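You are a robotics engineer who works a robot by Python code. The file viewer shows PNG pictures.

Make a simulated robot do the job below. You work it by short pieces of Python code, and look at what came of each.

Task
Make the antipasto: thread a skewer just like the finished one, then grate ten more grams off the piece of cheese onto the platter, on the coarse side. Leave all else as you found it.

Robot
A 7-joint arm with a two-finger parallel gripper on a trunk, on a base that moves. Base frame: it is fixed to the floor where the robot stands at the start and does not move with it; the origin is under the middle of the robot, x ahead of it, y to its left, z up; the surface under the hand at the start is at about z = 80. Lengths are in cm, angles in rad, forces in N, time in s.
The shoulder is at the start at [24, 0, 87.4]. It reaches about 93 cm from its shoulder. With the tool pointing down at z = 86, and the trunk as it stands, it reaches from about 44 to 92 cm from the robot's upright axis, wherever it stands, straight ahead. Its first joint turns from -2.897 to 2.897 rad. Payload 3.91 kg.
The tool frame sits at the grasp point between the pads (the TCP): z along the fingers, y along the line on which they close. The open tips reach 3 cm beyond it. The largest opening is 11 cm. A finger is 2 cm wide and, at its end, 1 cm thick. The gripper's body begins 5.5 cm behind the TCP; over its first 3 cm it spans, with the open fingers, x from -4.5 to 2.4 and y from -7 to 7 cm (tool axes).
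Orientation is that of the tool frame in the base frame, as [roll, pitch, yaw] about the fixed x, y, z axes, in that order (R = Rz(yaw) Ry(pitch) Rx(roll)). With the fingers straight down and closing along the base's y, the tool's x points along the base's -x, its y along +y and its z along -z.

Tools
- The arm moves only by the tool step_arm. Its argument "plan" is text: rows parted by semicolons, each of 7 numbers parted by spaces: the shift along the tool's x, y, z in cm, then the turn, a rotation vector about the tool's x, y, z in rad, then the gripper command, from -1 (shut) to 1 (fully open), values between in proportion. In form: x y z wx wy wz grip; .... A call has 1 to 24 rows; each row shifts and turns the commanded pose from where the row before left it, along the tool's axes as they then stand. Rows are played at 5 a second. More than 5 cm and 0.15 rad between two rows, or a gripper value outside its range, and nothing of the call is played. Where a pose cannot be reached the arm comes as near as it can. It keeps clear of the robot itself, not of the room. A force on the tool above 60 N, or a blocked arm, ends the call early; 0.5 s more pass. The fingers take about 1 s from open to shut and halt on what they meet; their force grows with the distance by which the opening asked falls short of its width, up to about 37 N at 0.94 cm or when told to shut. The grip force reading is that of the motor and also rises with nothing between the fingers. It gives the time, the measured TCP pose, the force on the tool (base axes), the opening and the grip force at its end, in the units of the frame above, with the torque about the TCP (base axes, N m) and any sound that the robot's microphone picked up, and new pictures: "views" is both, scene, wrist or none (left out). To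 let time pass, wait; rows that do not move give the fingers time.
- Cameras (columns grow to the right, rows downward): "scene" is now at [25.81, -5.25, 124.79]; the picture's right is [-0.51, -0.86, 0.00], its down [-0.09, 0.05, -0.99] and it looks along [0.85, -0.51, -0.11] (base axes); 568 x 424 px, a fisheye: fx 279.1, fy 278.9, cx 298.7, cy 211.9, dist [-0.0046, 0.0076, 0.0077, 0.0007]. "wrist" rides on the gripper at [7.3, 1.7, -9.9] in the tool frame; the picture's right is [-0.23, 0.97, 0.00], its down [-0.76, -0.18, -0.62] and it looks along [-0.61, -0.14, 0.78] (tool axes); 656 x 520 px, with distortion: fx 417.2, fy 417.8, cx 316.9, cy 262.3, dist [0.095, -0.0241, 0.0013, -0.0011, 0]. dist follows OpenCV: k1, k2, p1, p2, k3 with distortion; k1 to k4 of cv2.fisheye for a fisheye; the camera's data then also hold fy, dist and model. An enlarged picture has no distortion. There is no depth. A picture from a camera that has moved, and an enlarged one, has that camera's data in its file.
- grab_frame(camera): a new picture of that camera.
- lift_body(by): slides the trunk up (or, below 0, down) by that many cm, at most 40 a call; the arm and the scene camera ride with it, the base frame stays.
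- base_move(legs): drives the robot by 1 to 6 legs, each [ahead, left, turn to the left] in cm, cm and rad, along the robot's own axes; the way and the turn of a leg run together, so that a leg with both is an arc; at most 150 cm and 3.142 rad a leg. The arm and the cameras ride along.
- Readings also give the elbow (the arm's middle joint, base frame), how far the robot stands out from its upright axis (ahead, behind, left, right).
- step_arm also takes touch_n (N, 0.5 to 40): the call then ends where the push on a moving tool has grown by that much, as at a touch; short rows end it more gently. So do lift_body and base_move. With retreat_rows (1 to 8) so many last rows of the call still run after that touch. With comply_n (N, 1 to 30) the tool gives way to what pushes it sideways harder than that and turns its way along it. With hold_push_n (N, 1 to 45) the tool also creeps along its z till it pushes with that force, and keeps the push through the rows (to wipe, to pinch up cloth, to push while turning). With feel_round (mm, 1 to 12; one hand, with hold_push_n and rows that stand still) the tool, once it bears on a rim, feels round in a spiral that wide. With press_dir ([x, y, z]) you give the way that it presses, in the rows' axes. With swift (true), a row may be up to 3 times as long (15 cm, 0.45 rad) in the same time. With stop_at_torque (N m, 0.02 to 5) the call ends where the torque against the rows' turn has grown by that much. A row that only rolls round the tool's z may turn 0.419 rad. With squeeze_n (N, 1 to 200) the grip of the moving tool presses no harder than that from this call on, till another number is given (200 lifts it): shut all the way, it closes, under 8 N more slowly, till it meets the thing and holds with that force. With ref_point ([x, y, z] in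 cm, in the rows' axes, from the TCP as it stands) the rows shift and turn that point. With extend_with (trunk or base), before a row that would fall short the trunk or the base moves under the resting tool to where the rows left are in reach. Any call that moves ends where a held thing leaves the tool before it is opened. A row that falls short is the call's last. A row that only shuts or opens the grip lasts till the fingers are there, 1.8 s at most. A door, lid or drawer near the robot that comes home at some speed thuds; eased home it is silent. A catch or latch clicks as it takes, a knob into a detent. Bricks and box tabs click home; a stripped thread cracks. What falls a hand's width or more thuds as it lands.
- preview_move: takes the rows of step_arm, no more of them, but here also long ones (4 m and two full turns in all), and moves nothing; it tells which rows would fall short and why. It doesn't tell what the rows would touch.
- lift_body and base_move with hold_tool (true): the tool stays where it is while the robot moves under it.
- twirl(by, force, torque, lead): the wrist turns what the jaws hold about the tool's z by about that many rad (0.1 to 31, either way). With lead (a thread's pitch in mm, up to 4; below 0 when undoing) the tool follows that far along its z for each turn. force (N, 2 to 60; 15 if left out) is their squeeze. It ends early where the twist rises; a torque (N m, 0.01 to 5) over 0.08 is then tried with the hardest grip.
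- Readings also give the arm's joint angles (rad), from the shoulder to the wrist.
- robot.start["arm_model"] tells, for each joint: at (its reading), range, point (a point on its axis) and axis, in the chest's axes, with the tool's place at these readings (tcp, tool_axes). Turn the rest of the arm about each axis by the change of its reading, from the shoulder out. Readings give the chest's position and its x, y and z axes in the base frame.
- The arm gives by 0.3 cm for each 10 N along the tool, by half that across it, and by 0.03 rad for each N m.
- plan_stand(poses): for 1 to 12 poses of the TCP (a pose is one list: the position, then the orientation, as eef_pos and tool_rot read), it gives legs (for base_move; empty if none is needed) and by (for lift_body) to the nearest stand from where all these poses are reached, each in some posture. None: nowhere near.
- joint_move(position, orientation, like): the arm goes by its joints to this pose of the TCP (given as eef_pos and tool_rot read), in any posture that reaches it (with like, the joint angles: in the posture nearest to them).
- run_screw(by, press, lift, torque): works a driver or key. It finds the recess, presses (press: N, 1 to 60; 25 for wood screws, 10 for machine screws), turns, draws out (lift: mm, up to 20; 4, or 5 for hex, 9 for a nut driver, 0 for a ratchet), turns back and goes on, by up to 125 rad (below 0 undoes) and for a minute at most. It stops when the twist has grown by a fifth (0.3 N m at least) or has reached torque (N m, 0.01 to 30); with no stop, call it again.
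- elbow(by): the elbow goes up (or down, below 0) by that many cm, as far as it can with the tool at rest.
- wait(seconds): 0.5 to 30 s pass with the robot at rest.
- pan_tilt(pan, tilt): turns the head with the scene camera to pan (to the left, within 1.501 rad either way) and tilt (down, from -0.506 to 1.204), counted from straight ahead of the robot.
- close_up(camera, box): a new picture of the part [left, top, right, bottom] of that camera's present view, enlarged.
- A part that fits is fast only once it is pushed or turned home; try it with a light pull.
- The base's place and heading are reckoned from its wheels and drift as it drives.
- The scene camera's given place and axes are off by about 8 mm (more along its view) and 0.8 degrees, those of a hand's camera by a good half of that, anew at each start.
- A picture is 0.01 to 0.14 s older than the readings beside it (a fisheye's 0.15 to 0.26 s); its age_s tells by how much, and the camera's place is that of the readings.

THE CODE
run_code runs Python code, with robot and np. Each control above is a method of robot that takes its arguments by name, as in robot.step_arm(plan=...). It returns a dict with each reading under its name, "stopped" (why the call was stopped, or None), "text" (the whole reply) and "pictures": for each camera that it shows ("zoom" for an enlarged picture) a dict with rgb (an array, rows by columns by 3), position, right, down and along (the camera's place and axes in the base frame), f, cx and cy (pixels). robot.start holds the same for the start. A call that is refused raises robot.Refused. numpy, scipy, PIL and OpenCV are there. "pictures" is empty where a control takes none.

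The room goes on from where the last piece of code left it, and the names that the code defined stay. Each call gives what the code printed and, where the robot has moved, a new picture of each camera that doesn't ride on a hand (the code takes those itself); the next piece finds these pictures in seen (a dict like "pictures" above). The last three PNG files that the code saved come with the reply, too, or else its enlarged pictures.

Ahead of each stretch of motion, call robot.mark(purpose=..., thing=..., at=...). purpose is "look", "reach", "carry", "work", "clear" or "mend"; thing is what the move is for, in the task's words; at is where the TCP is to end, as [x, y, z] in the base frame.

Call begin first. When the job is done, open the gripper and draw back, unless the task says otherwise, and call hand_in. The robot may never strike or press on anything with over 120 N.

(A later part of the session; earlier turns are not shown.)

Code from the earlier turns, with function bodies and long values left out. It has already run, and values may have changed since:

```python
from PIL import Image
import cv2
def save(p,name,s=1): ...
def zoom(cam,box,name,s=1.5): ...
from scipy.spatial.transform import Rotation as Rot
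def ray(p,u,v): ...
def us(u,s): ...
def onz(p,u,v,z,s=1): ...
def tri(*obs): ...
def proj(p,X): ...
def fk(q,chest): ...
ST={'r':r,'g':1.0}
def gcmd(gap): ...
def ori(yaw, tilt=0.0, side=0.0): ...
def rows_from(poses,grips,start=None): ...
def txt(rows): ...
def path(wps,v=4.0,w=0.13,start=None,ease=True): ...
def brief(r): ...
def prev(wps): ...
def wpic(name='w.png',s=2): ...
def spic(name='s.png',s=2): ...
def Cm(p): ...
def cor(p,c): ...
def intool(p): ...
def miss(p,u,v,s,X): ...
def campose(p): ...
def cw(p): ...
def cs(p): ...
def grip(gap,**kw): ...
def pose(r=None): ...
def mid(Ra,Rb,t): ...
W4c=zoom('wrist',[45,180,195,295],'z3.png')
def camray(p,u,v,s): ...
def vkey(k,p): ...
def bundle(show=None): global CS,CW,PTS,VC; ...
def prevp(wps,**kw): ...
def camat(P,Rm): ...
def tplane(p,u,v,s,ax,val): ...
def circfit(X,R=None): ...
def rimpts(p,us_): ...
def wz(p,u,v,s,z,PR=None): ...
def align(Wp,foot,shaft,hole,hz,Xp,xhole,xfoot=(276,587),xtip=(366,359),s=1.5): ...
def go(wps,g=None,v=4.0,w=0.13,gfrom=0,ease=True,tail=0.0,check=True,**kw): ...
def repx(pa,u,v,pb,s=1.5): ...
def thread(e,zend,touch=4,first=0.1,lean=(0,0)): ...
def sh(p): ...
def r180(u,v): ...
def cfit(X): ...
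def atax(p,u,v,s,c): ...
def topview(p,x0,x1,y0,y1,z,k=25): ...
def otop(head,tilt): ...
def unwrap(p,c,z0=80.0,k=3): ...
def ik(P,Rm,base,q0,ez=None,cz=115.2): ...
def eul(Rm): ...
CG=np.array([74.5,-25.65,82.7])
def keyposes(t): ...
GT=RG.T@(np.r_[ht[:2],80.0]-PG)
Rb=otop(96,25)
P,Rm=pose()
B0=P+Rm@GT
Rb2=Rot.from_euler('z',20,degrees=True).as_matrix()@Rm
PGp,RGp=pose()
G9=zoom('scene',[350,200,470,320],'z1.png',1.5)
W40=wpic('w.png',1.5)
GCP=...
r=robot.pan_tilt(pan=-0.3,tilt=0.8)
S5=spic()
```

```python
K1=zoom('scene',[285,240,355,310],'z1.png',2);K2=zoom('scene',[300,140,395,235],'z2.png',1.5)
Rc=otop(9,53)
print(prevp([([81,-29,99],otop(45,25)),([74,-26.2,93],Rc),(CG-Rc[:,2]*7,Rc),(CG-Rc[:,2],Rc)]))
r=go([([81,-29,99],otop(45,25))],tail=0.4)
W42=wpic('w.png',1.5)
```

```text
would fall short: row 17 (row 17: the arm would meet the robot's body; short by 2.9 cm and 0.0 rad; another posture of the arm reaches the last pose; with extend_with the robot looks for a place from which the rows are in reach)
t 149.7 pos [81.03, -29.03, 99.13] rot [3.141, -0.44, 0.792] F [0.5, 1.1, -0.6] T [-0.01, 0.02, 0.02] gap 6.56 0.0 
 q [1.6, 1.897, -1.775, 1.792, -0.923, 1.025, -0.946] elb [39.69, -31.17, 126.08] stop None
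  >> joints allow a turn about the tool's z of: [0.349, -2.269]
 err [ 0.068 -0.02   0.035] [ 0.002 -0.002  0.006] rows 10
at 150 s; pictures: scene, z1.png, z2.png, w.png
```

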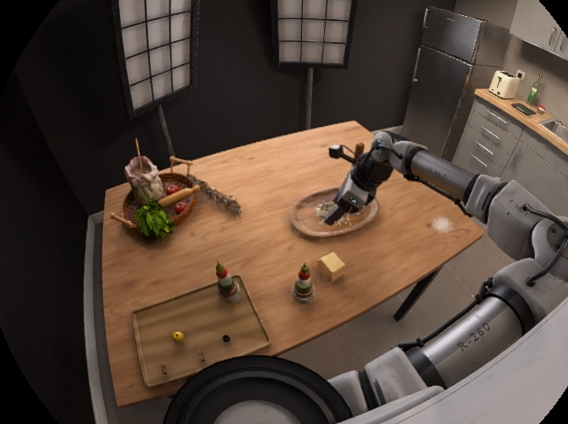

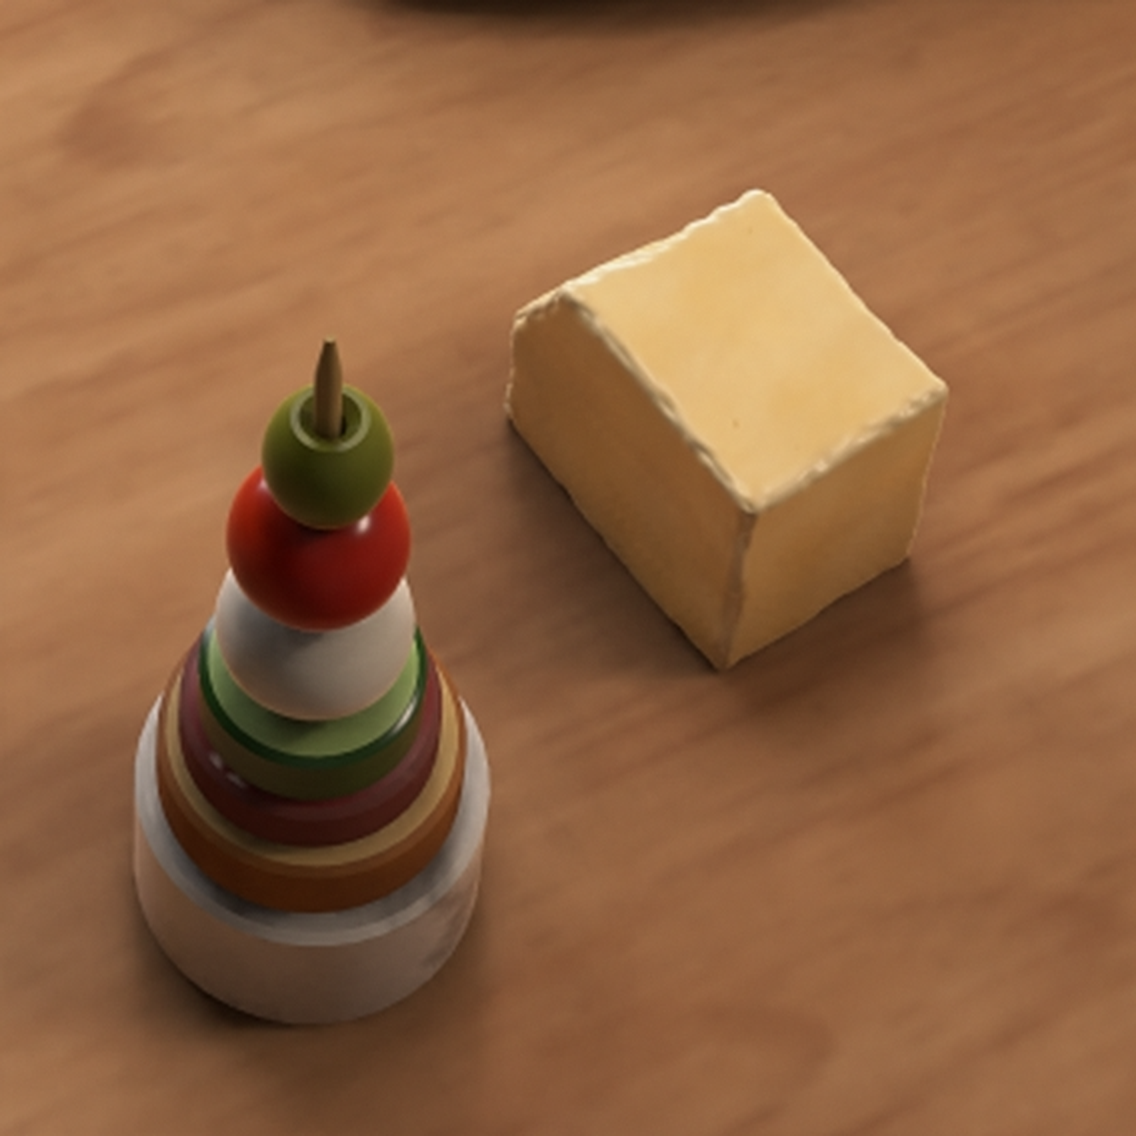

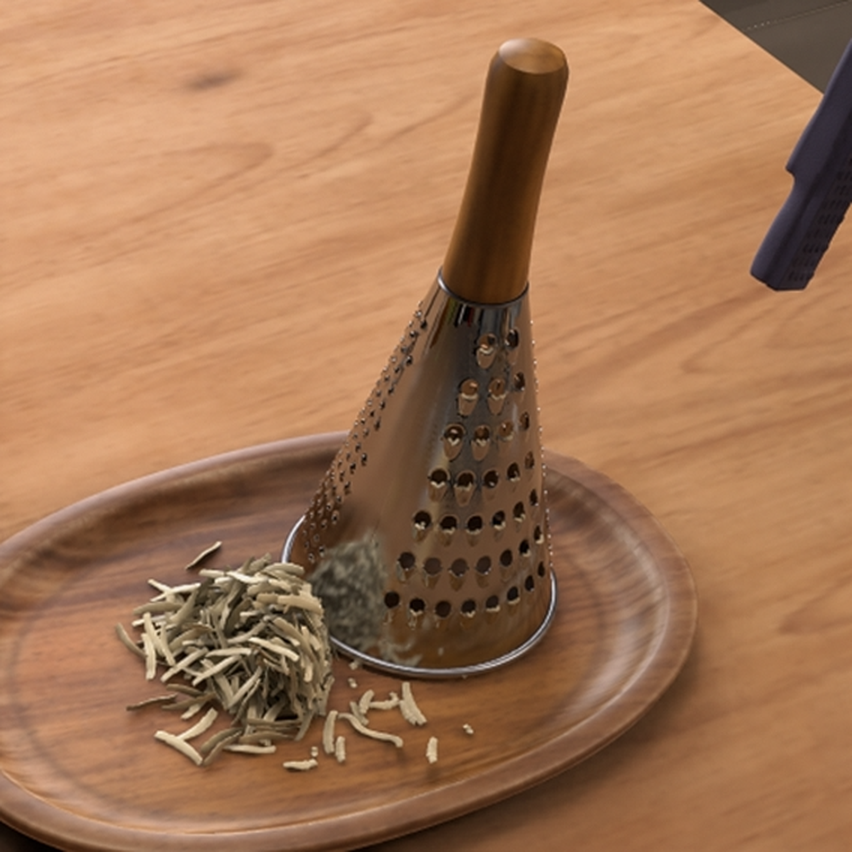

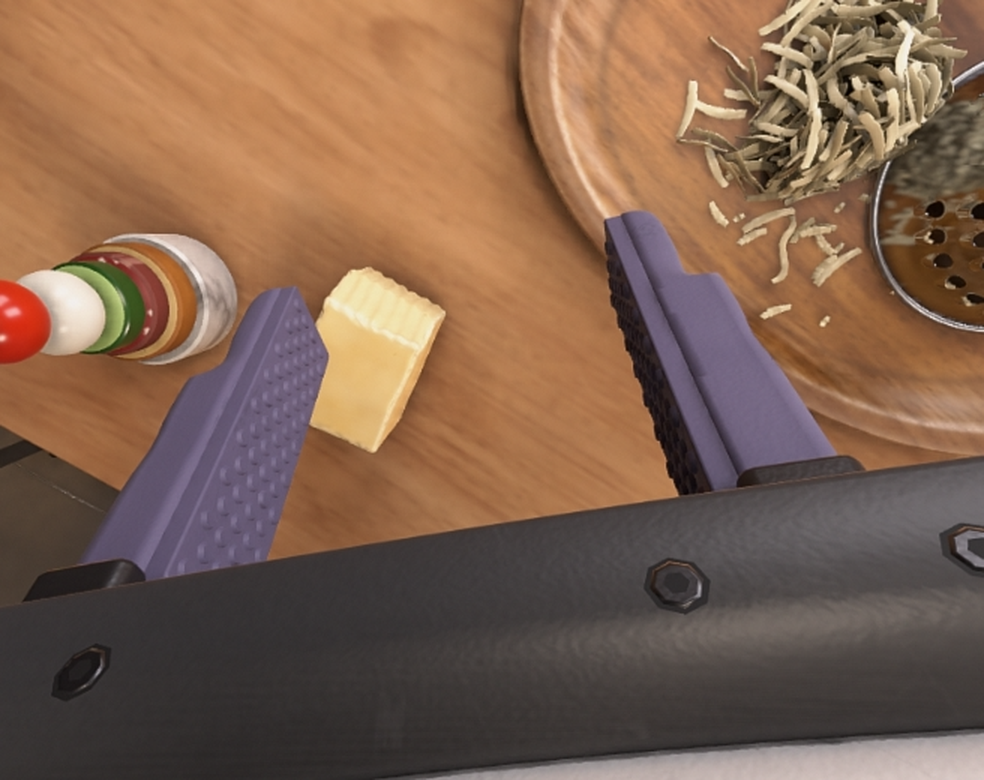

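```python
W42a=zoom('wrist',[190,170,320,310],'z1.png',1.5)
cC=onz(cs(K1),751,508,85.3,2);cD=onz(cs(K1),945,386,85.3,2);cE=onz(cs(K1),562,289,85.3,2);cF=onz(cs(K1),760,188,85.3,2);cA=onz(cs(K1),722,669,80,2);cG=onz(cs(K1),507,413,80,2)
print(cC,cD,cE,cF,cA,cG,'tip',onz(cs(K1),329,340,95.68,2))
print('grater',cfit([onz(cs(K2),u,v,81.05,1.5) for u,v in ((302,520),(285,558),(335,641),(385,666),(440,673),(500,661),(542,632),(555,595))]),onz(cs(K2),532,56,104.65,1.5))
print(cfit([wz(W42,u,v,1.5,81.05) for u,v in ((983,66),(955,82),(886,165),(873,215),(885,272),(925,311),(980,329))]))
# side and top outlines, in the cheese frame (u along its length from the rear face, v to the left, w up)
def frame(C,Dd,E_,F_):
    a=(E_-C)+(F_-Dd);a[2]=0;a/=np.linalg.norm(a);o=(C+Dd)/2;o[2]=80;return o,np.array([a,np.cross([0,0,1],a),[0,0,1]]).T
CF=frame(cC,cD,cE,cF);print(CF,np.degrees(np.arctan2(CF[1][1,0],CF[1][0,0])))
CF0=frame(PTS['chC'].copy(),PTS['chD'].copy(),PTS['chE'],PTS['chF'])
def planeview(p,o,ea,eb,ar,br,k=80):
    a=np.arange(ar[0],ar[1],1/k);b=np.arange(br[1],br[0],-1/k);A,B=np.meshgrid(a,b);d=o+A[...,None]*ea+B[...,None]*eb-p['position']
    u=(d@p['right'])/(d@p['along'])*p['f']+p['cx'];v=(d@p['down'])/(d@p['along'])*p['f']+p['cy']
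    im=cv2.remap(p['rgb'],u.astype('f4'),v.astype('f4'),cv2.INTER_CUBIC)
    for x in range(int(np.ceil(ar[0])),int(ar[1])+1): X=int((x-ar[0])*k);cv2.line(im,(X,0),(X,im.shape[0]),(0,160,255),1);cv2.putText(im,str(x),(X+2,12),0,0.45,(255,255,255))
    for y in range(int(np.ceil(br[0])),int(br[1])+1): Y=int((br[1]-y)*k);cv2.line(im,(0,Y),(im.shape[1],Y),(0,160,255),1);cv2.putText(im,str(y),(2,Y-2),0,0.45,(255,255,255))
    return im
p=cor(W4c,VC[vkey('w',W4c)]);o,Rf=CF0
i1=planeview(p,o+2.12*Rf[:,1],Rf[:,0],Rf[:,2],(-.5,7.5),(-.5,6))
o,Rf=CF
i2=planeview(cs(K1),o+2.12*Rf[:,1],Rf[:,0],Rf[:,2],(-.5,7.5),(-.5,6))
i3=planeview(cw(W42a),o+5.3*Rf[:,2],Rf[:,0],Rf[:,1],(-.5,7.5),(-3.25,3.25))
i4=planeview(cw(W42a),o,Rf[:,0],Rf[:,1],(-.5,7.5),(-3.25,3.25))
Image.fromarray(np.vstack([np.hstack([i1,i2]),np.hstack([i3,i4])])).save('a.png')
```

```text
[ 72.044 -24.069  85.3  ] [ 72.76  -28.261  85.3  ] [ 77.16  -23.248  85.3  ] [ 77.615 -27.44   85.3  ] [ 72.054 -24.145  80.   ] [ 78.229 -23.125  80.   ] tip [ 71.75 -15.77  95.68]
grater (array([ 95.489, -44.317,   5.359]), np.float64(0.03574307656966781)) [ 95.318 -44.373 104.65 ]
(array([ 95.521, -44.234,   5.314]), np.float64(0.018484269007379595))
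(array([ 72.402, -26.165,  80.   ]), array([[ 0.987, -0.162,  0.   ],
       [ 0.162,  0.987,  0.   ],
       [ 0.   ,  0.   ,  1.   ]])) 9.351416141834054
at 150 s; pictures: z1.png, a.png
```

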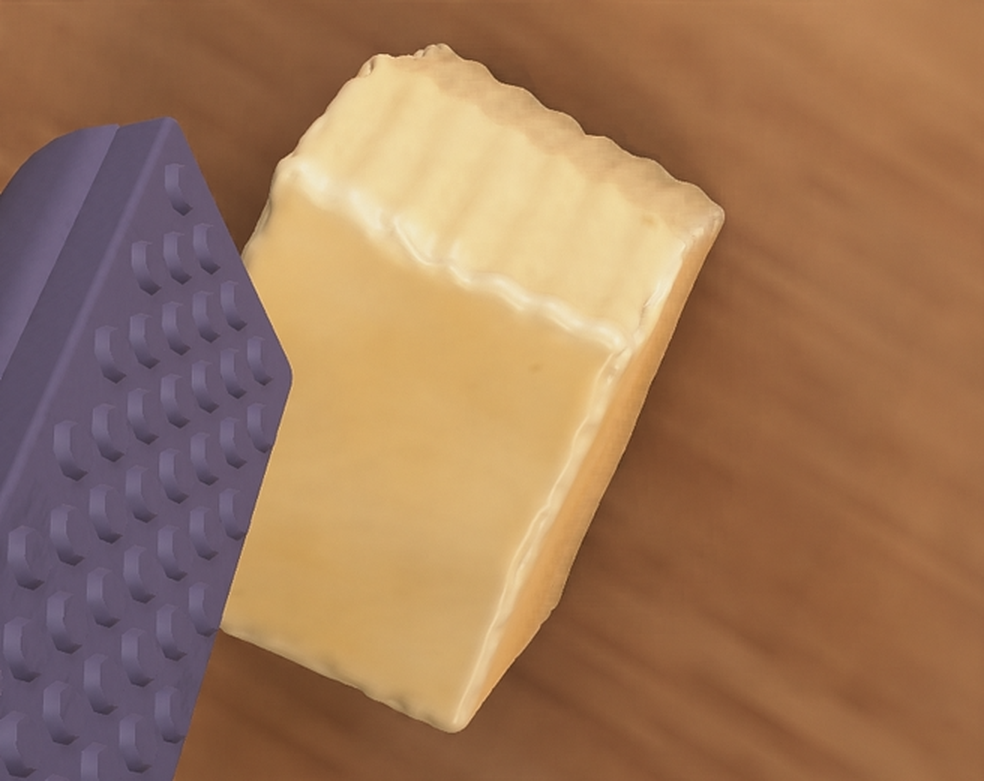

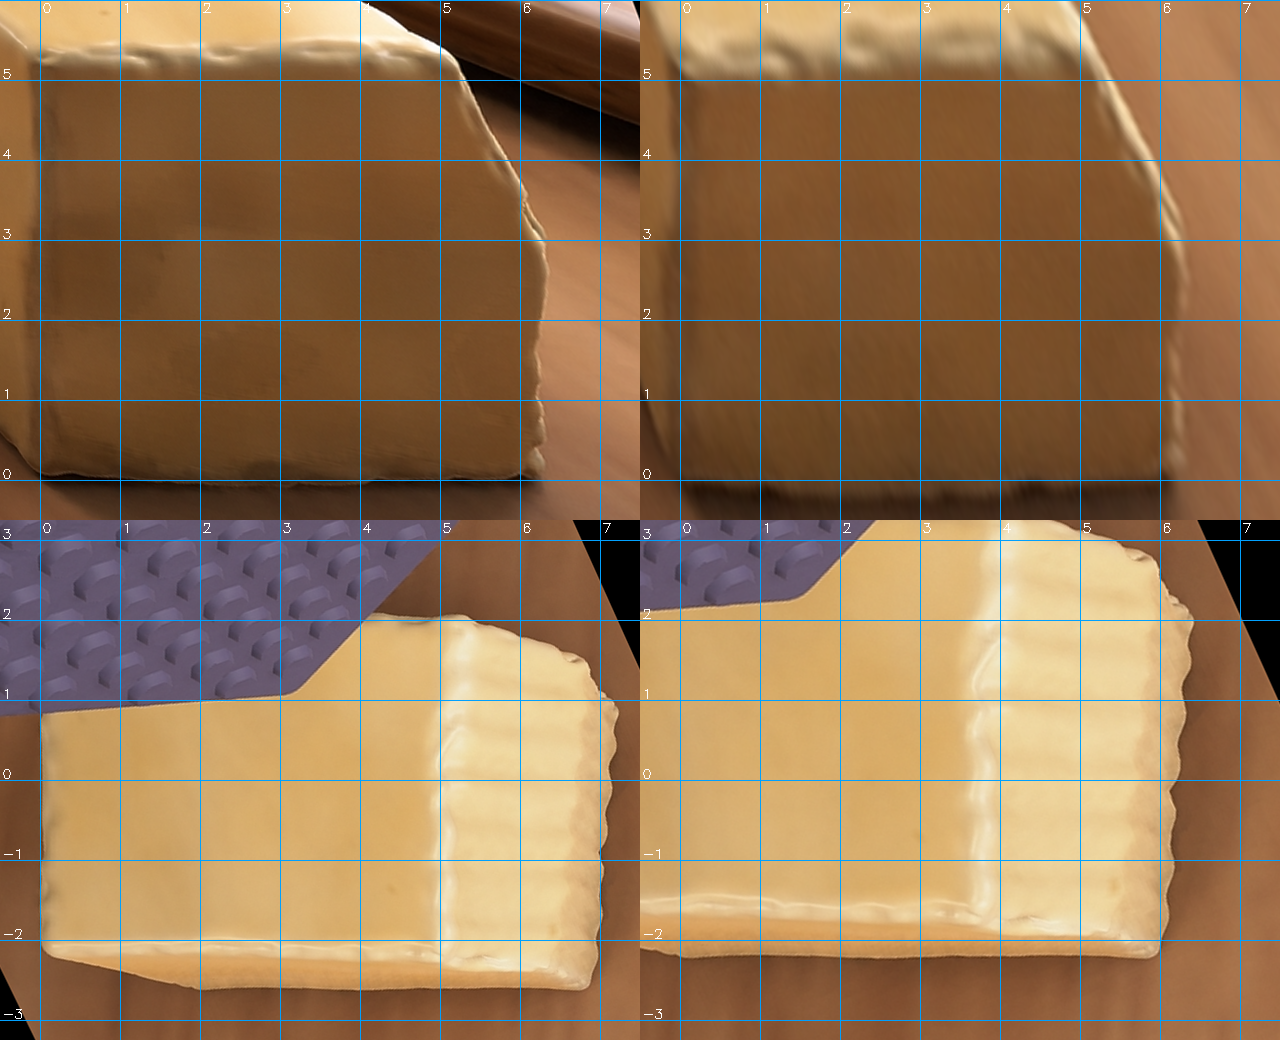

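```python
o,Rf=CF;CG=o+2.15*Rf[:,0]+[0,0,2.5];print(CG)
for t in (48,53):
    Rc=otop(9.3,t);A=CG-1.0*Rc[:,2]
    print(t,prevp([(A+[1,-0.5,9],otop(15,t-10)),(A+[0,0,5.5],Rc),(A,Rc)]))
    print(robot.plan_stand(poses=[list(A)+eul(Rc),list(A+[0,0,6])+eul(Rc)])['text'])
    for dz in (0,6):
        for ez in (105,115,122):
            q,e,el,wr=ik(A+[0,0,dz],Rc,(18.6,6.43,-0.131),np.array(ST['r']['joint angles']),ez);print(q.round(2),round(e,2),el.round(0),wr.round(0))
```

```text
[ 74.524 -25.816  82.5  ]
48 every row is in reach
legs: []
by: 0.0
[ 2.11  1.32 -1.98  2.16 -1.81  0.56 -0.27] 0.0 [ 24. -26. 105.] [ 59. -28.  97.]
[ 1.95  1.62 -2.15  2.16 -1.83  0.24 -0.05] 0.0 [ 27. -30. 115.] [ 59. -28.  97.]
[ 1.81  1.8  -2.28  2.16 -2.86  0.05  1.1 ] 0.0 [ 32. -31. 121.] [ 59. -28.  97.]
[ 2.14  1.31 -1.82  2.24 -1.75  0.72 -0.24] 0.0 [ 23. -25. 105.] [ 59. -28. 103.]
[ 2.04  1.6  -1.96  2.24 -1.67  0.42 -0.15] 0.0 [ 25. -28. 115.] [ 59. -28. 103.]
[ 1.94  1.81 -2.08  2.24 -1.61  0.19 -0.1 ] 0.0 [ 28. -29. 122.] [ 59. -28. 103.]
53 every row is in reach
legs: []
by: 0.0
[ 2.13  1.33 -2.02  2.15 -1.73  0.45 -0.38] 0.0 [ 23. -25. 105.] [ 58. -29.  95.]
[ 1.95  1.62 -2.19  2.15 -1.73  0.1  -0.18] 0.0 [ 27. -30. 115.] [ 58. -29.  95.]
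[ 1.89  1.7  -2.25  2.15 -2.86  0.01  1.01] 0.0 [ 29. -30. 118.] [ 58. -29.  95.]
[ 2.17  1.31 -1.86  2.23 -1.7   0.61 -0.32] 0.0 [ 22. -25. 105.] [ 58. -29. 101.]
[ 2.06  1.61 -2.01  2.23 -1.59  0.29 -0.27] 0.0 [ 24. -28. 115.] [ 58. -29. 101.]
[ 1.95  1.81 -2.14  2.23 -1.34  0.06 -0.4 ] 0.0 [ 28. -29. 122.] [ 58. -29. 101.]
at 150 s; pictures: scene
```

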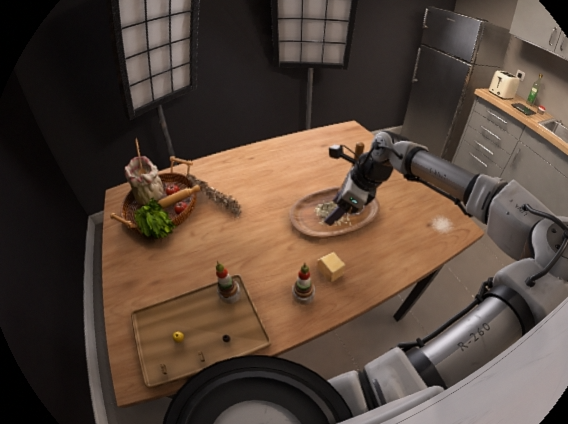

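```python
Rc=otop(9.3,50);A=CG-1.0*Rc[:,2]
r=go([(A+[1,-0.5,9],otop(15,40)),(A+[0,0,5.5],Rc)],v=3,w=0.11,tail=0.3)
W43=wpic('w.png',1.5);W43a=zoom('wrist',[190,150,450,360],'z1.png',1.5);K3=zoom('scene',[285,215,385,315],'z2.png',1.5);POSE43=pose()
```

```text
t 152.6 pos [73.77, -25.96, 88.68] rot [3.134, -0.872, 0.168] F [0.2, 0.7, 0.6] T [0.0, 0.01, 0.02] gap 6.56 0.1 
 q [1.824, 1.946, -2.229, 2.234, -1.286, -0.044, -0.361] elb [31.77, -29.8, 125.94] stop None
  >> joints allow a turn about the tool's z of: [6.283, -0.349]
 err [ 0.047 -0.029 -0.049] [-0.004 -0.     0.002] rows 9
at 153 s; pictures: scene, w.png, z1.png, z2.png
```

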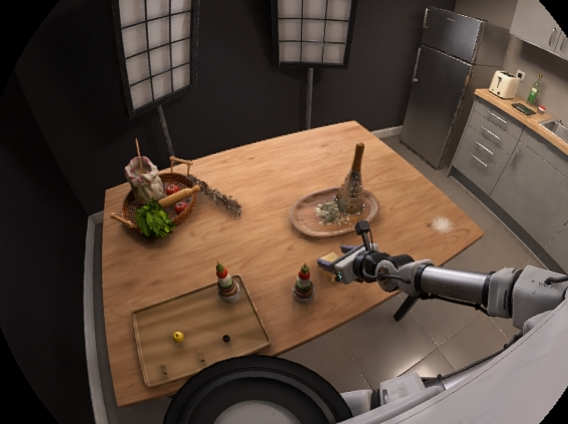

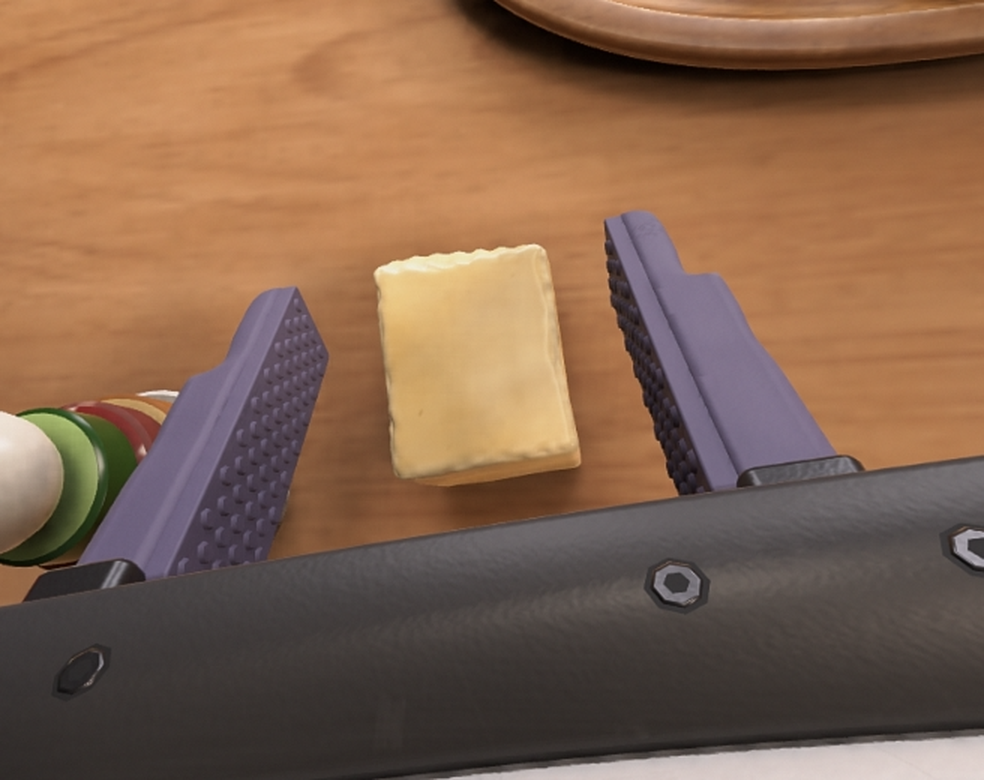

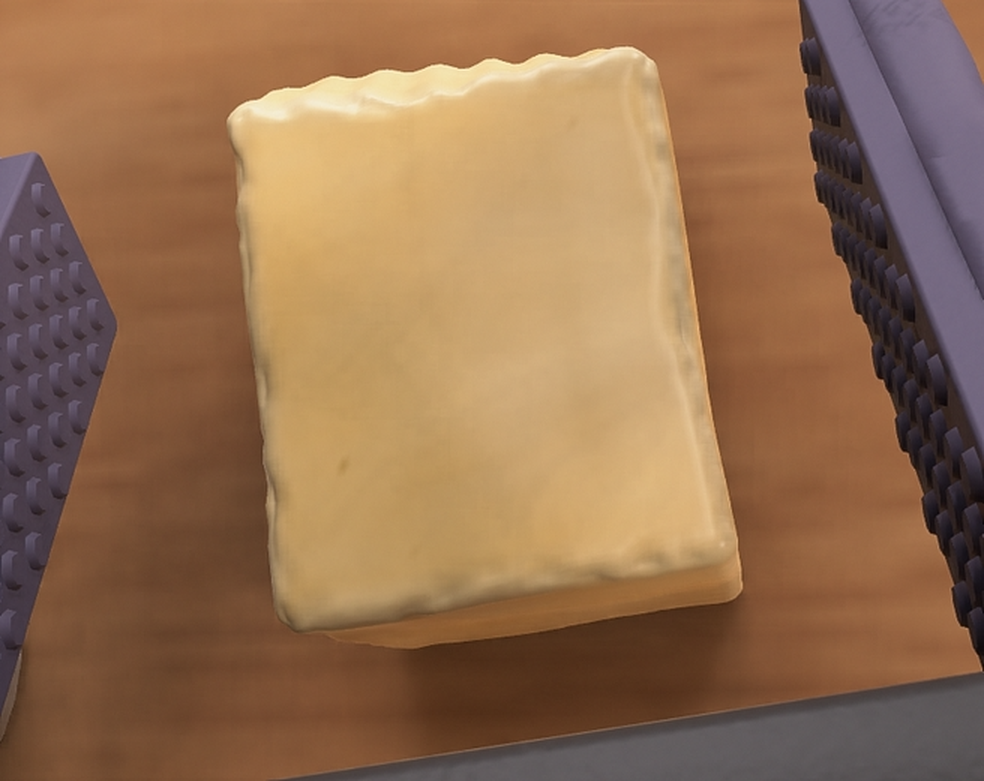

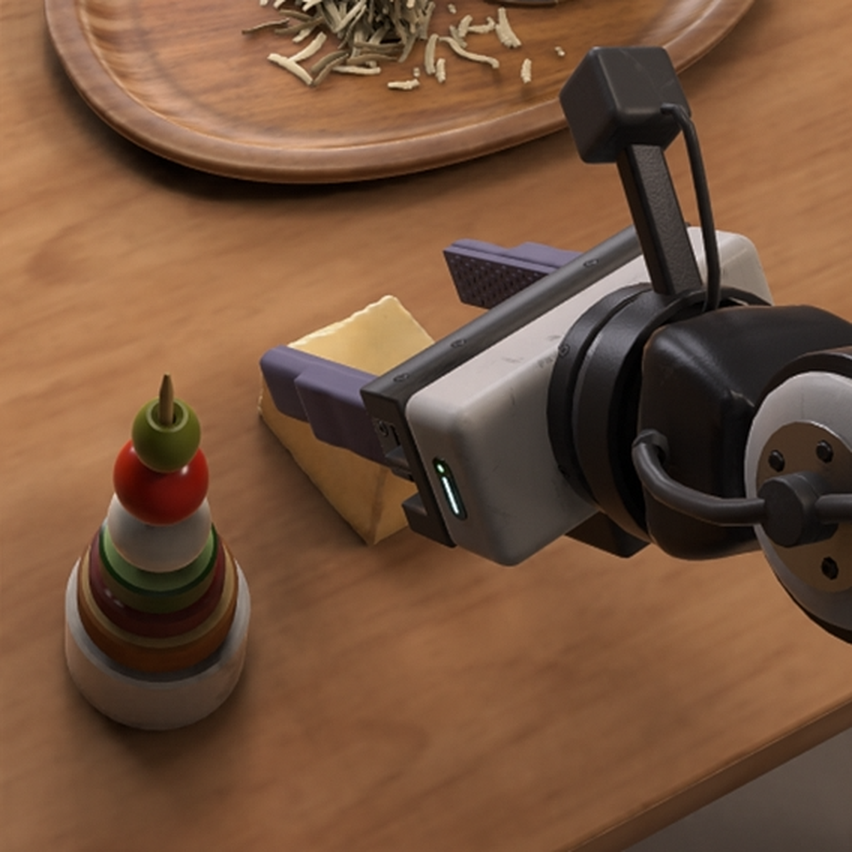

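```python
cC=wz(W43a,281,627,1.5,85.3);cD=wz(W43a,738,558,1.5,85.3);cE=wz(W43a,228,118,1.5,85.3);cF=wz(W43a,648,52,1.5,85.3);print(cC,cD,cE,cF)
CF=frame(cC,cD,cE,cF);print(CF[0],np.degrees(np.arctan2(CF[1][1,0],CF[1][0,0])))
o,Rf=CF;CG=o+2.1*Rf[:,0]+[0,0,2.5];A=CG-Rc[:,2]
r=go([(A,Rc)],v=1.8)
r=grip(0,squeeze_n=30);PC,RC=pose()
assert 3.8<r['finger_gap']<4.6
CO=RC.T@(o-PC);CO[1]=0;CR=otop(0,50).T@np.eye(3);print(CO,(RC.T@Rf).round(3),CR.round(3))
W44=zoom('wrist',[170,90,440,340],'z1.png',1.5)
AX=np.array([95.5,-44.27,80.85]);AL=np.arctan(0.255);HD=np.radians(-5)
def gpose(z,d):
    # z: height of the nose's lower edge over the grater's foot; d: depth of the original nose (u=6.1) past the cone's skin
    hd=np.array([np.cos(HD),np.sin(HD),0]);Rm=otop(np.degrees(HD),50-np.degrees(AL))
    X=AX-hd*(5.3-0.255*z)+[0,0,z]
    return X-Rm@(CO+CR@[6.1-d,0,0]),Rm
robot.mark(purpose='carry',thing='piece of cheese',at=list(gpose(7,-1)[0]))
Pg,Rgr=gpose(7,-1)
r=go([(A+[0,0,4],Rc),([79,-38,92],mid(Rc,Rgr,0.7)),(gpose(7.5,-3.5)[0],Rgr),(Pg,Rgr)],v=3,tail=0.25)
W45=wpic('w.png',2);K4=zoom('scene',[315,140,410,235],'z2.png',2)
```

```text
[ 72.07  -23.936  85.3  ] [ 72.714 -28.235  85.3  ] [ 77.205 -23.191  85.3  ] [ 77.666 -27.45   85.3  ]
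[ 72.392 -26.085  80.   ] 8.621824861217952
t 154.0 pos [73.88, -26.01, 83.1] rot [3.135, -0.871, 0.17] F [-0.1, 0.7, 0.0] T [0.0, -0.03, 0.0] gap 6.56 0.1 
 q [1.7, 1.89, -2.398, 2.159, -1.246, -0.176, -0.445] elb [35.37, -31.25, 124.11] stop None
  >> joints allow a turn about the tool's z of: [5.934, -0.524]
 err [ 0.256 -0.081 -0.083] [-0.005  0.001  0.003] rows 4
t 155.3 pos [73.88, -26.02, 83.07] rot [-3.137, -0.875, 0.161] F [0.0, -0.2, 0.7] T [-0.01, 0.0, 0.0] gap 4.37 29.6 
 q [1.719, 1.873, -2.381, 2.155, -1.271, -0.155, -0.429] elb [34.39, -31.44, 123.41] stop None
  >> mean force: [0.06, -0.1, 0.1]
  >> joints allow a turn about the tool's z of: [5.934, -0.524]
[-3.308  0.     0.786] [[ 0.641  0.008  0.768]
 [ 0.015 -1.    -0.002]
 [ 0.767  0.013 -0.641]] [[ 0.643  0.     0.766]
 [ 0.    -1.     0.   ]
 [ 0.766  0.    -0.643]]
Traceback (most recent call last):
  File "code75", line 18, in <module>
    r=go([(A+[0,0,4],Rc),([79,-38,92],mid(Rc,Rgr,0.7)),(gpose(7.5,-3.5)[0],Rgr),(Pg,Rgr)],v=3,tail=0.25)
  File "code41", line 11, in go
    if 'every row' not in t: raise RuntimeError(t)
                             ^^^^^^^^^^^^^^^^^^^^^
RuntimeError: would fall short: row 4, 5, 6, 7, 8, 9, 10 (row 4: the arm would meet the robot's body; short by 1.8 cm and 0.035 rad; another posture of the arm reaches the last pose; with extend_with the robot looks for a place from which the rows are in reach)
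at 155 s; pictures: scene, z1.png
```

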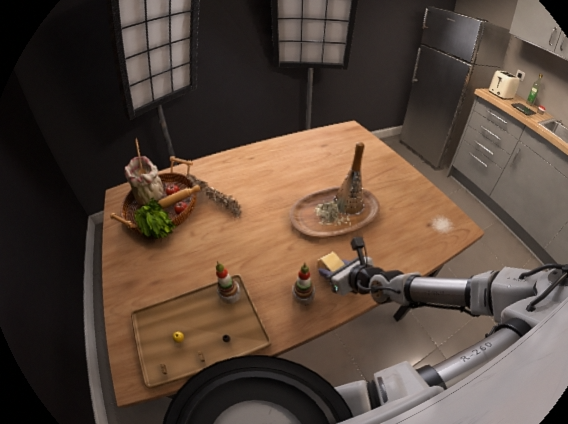

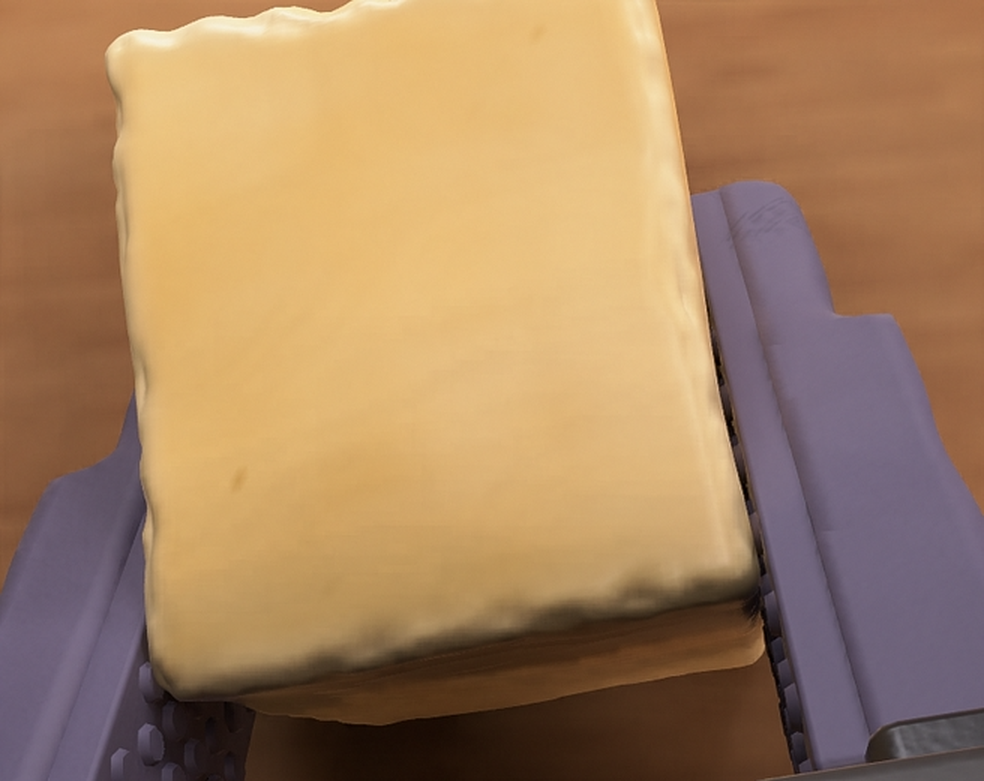

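```python
def prevp(wps,**kw):
    st=ST.get('cmd') or pose();ps=path(wps,start=st,**kw);k=max(1,int(np.ceil(len(ps)/24)));ps=ps[::-1][::k][::-1]
    return robot.preview_move(plan=txt(rows_from(ps,[ST['g']]*len(ps),st)))['text'][:130]
cands={}
for h1 in (14,9.3,4):
  for t1 in (42,36):
    wp=[(A+[0.3,0,3],Rc),(A+[2.5,-1,7.5],otop(h1,t1)),([81,-38,92],otop(-2,35.7)),(gpose(7.5,-3.5)[0],Rgr),(Pg,Rgr)]
    cands[h1,t1]=wp;print(h1,t1,prevp(wp,v=3))
```

```text
14 42 every row is in reach
14 36 every row is in reach
9.3 42 would fall short: row 3, 5, 6, 7, 8, 9 (row 3: the arm would meet the robot's body; short by 2.1 cm and 0.052 rad; another posture
9.3 36 would fall short: row 2, 3, 6, 7, 8, 9 (row 2: the arm would meet the robot's body; short by 0.9 cm and 0.017 rad; another posture
4 42 would fall short: row 3, 6, 7, 8, 9 (row 3: the arm would meet the robot's body; short by 1.1 cm and 0.035 rad; another posture of
4 36 would fall short: row 3, 6, 7, 8, 9 (row 3: the arm would meet the robot's body; short by 1.9 cm and 0.087 rad; another posture of
at 155 s; pictures: scene
```

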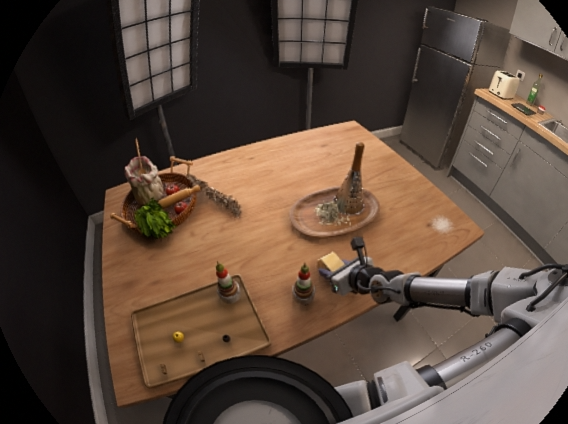

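```python
r=go(cands[14,42],v=3,tail=0.25)
W45=wpic('w.png',2);K4=zoom('scene',[315,140,410,235],'z2.png',2)
```

```text
t 158.2 pos [87.27, -43.76, 92.16] rot [3.14, -0.62, -0.084] F [0.5, 0.0, -1.6] T [0.0, 0.03, 0.0] gap 4.37 29.6 
 q [1.492, 1.803, -1.993, 1.522, -1.166, 0.56, -0.213] elb [43.38, -32.6, 121.9] stop None
  >> joints allow a turn about the tool's z of: [4.014, -2.793]
 err [ 0.004 -0.147 -0.006] [-0.001  0.003  0.003] rows 12
at 159 s; pictures: scene, w.png, z2.png
```

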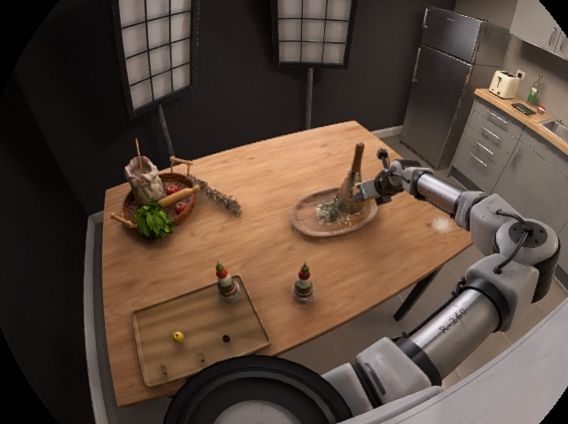

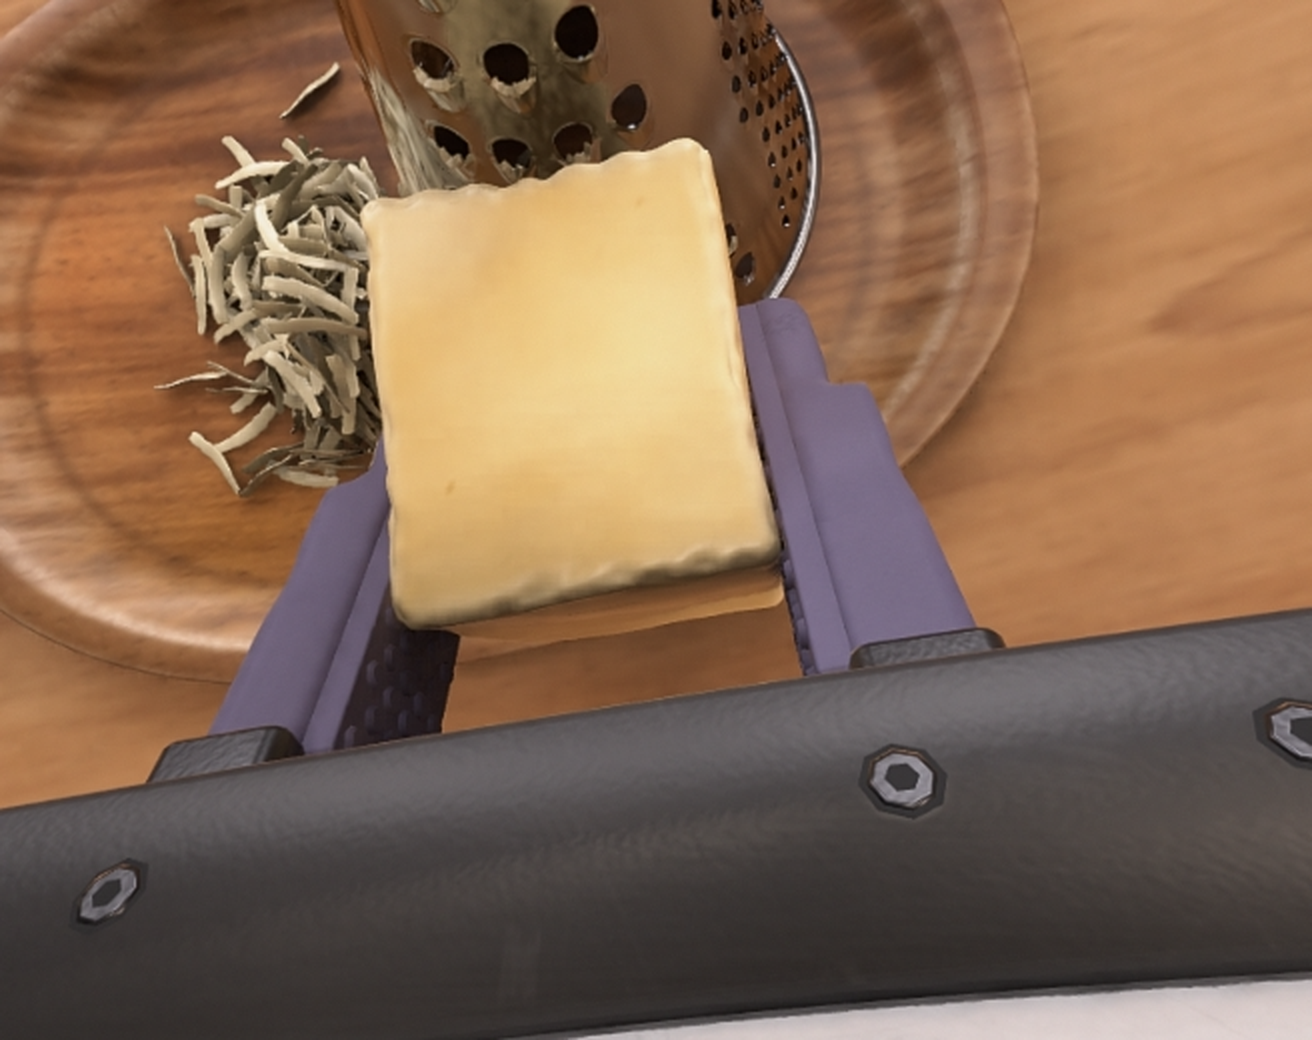

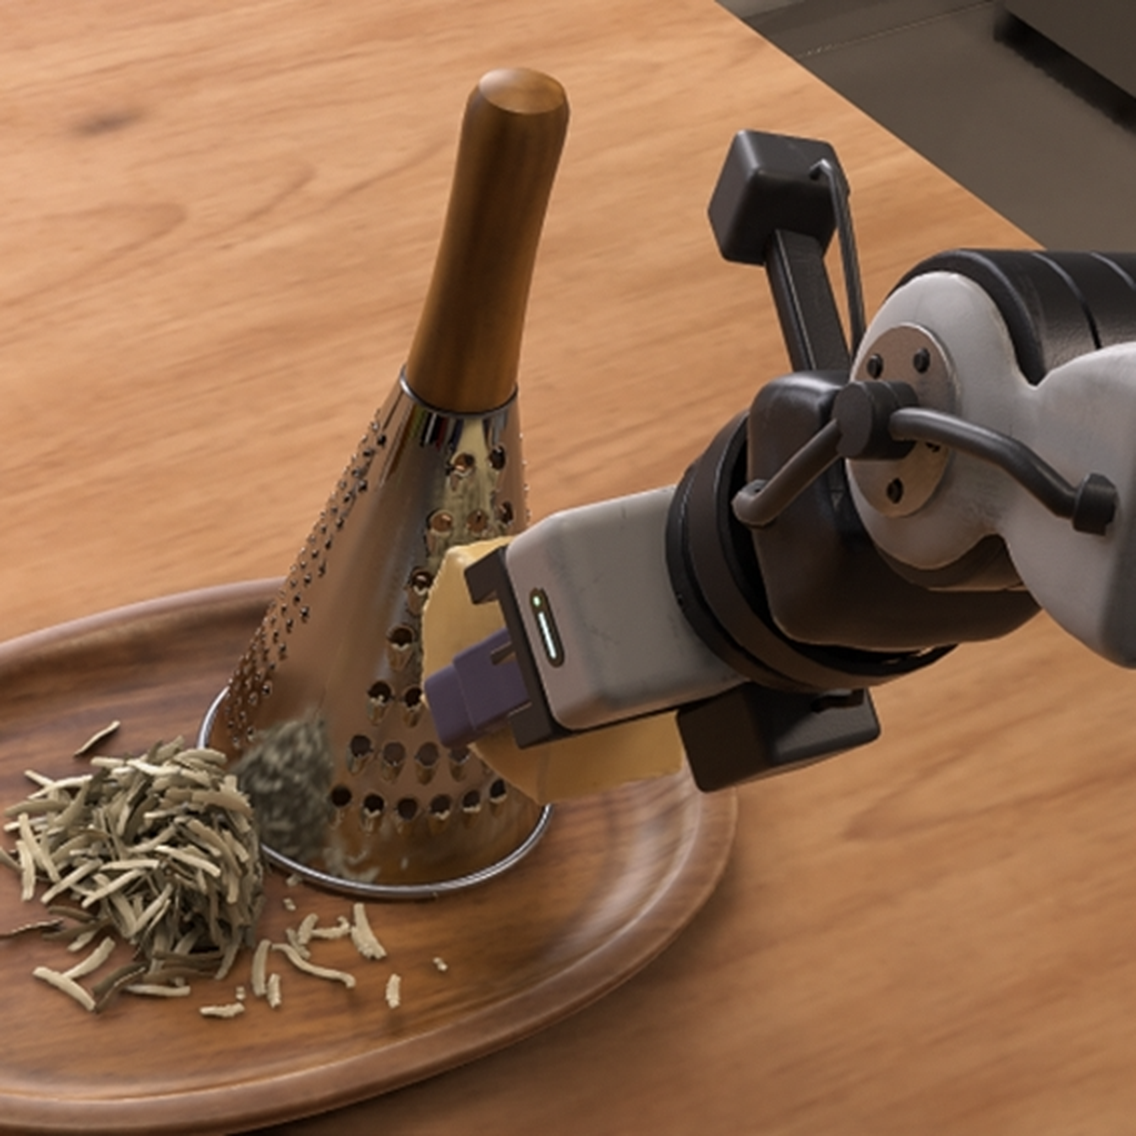

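```python
HIST=[]
def state(tag=''):
    P,Rm=pose();o=P+Rm@CO;Rf=Rm@CR
    K=zoom('scene',[315,140,410,235],'z2.png',2);u,v=proj(cs(S5),o+Rf@[5,2,2.6])
    Kz=zoom('scene',[int(u-30),int(v-30),int(u+30),int(v+30)],'b.png',1);Wz=zoom('wrist',[165,20,435,230],'c.png',1)
    import os;os.remove('b.png');os.remove('c.png')
    hd=np.array([np.cos(HD),np.sin(HD),0]);X=o+Rf@[6.1,0,0];z=X[2]-AX[2];d=((X-AX)@hd+5.3-0.255*z)*np.cos(AL)
    s=dict(P=P,Rm=Rm,K=K,Kz=Kz,Wz=Wz,o=o,Rf=Rf,F=ST['r']['contact_force']);HIST.append(s)
    def tm(box):
        a=cv2.cvtColor(HIST[0]['K']['rgb'],cv2.COLOR_RGB2GRAY);b=cv2.cvtColor(K['rgb'],cv2.COLOR_RGB2GRAY);x0,y0,x1,y1=box
        m=cv2.matchTemplate(b,a[y0:y1,x0:x1],cv2.TM_CCOEFF_NORMED);j,i=np.unravel_index(m.argmax(),m.shape)
        f=lambda l,c,r_:0.5*(l-r_)/(l-2*c+r_)
        try: return np.array([i-x0+f(*m[j,i-1:i+2]),j-y0+f(*m[j-1:j+2,i])])
        except Exception: return np.array([i-x0,j-y0],float)
    def mv(box,z):
        dd=tm(box);c=np.array([(box[0]+box[2])/2,(box[1]+box[3])/2]);k=cs(HIST[0]['K']);return (onz(k,*(c+dd),z)-onz(k,*c,z))[:2].round(2)
    print(tag,'z %.2f d %.2f lat %.2f'%(z,d,np.cross(hd,X-AX)[2]),'handle',mv((222,25,295,80),104.5),'collar',mv((190,165,270,212),95.5),'foot',mv((92,335,125,372),81.2),'platter',mv((150,500,300,565),82))
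    def views(s):
        a=planeview(cs(s['Kz']),s['o']+2.15*s['Rf'][:,1],s['Rf'][:,0],s['Rf'][:,2],(-.5,7.5),(-.5,6),k=70)
        b=planeview(cw(intool(s['Wz'])),CO+5.3*CR[:,2],CR[:,0],CR[:,1],(2,7.5),(-3.25,3.25),k=70);return np.hstack([a,b])
    Image.fromarray(np.vstack([views(HIST[0]),views(s)])).save('a.png')
state('base')
robot.mark(purpose='work',thing='piece of cheese',at=list(gpose(2,0)[0]))
r=go([gpose(7,-0.4)],v=0.4,ease=False)
r=go([gpose(7,0.3)],v=0.08,ease=False,touch_n=1.5)
state('touch')
```

```text
base z 7.23 d -0.99 lat -0.14 handle [-0.  0.] collar [ 0. -0.] foot [-0.  0.] platter [-0.  0.]
t 159.7 pos [87.96, -43.8, 92.11] rot [3.14, -0.62, -0.084] F [0.4, -0.1, -1.5] T [-0.02, 0.0, -0.01] gap 4.37 30.0 
 q [1.477, 1.796, -1.993, 1.504, -1.166, 0.562, -0.213] elb [44.13, -32.43, 121.5] stop None
  >> joints allow a turn about the tool's z of: [4.014, -2.793]
 err [ 0.042 -0.134 -0.009] [-0.001  0.002  0.003] rows 2
t 161.9 pos [88.34, -43.7, 92.02] rot [3.141, -0.621, -0.082] F [-0.6, 0.6, -0.9] T [-0.03, 0.02, -0.02] gap 4.37 29.6 
 q [1.468, 1.792, -1.993, 1.496, -1.166, 0.565, -0.213] elb [44.19, -32.55, 121.79] stop stopped in row 6: the force on the tool changed by as much as was asked; the commanded pose now lies on the row's line, as far along as the tool got
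  >> joints allow a turn about the tool's z of: [4.014, -2.793]
  >> stopped in row 6: the force on the tool changed by as much as was asked; the commanded pose now lies on the row's line, as far along as the tool got
 err [-0.284  0.011  0.206] [0.    0.002 0.005] rows 9
touch z 7.12 d -0.03 lat 0.00 handle [ 0.27 -0.03] collar [ 0.26 -0.02] foot [0.24 0.02] platter [0. 0.]
at 163 s; pictures: scene, z2.png, a.png
```

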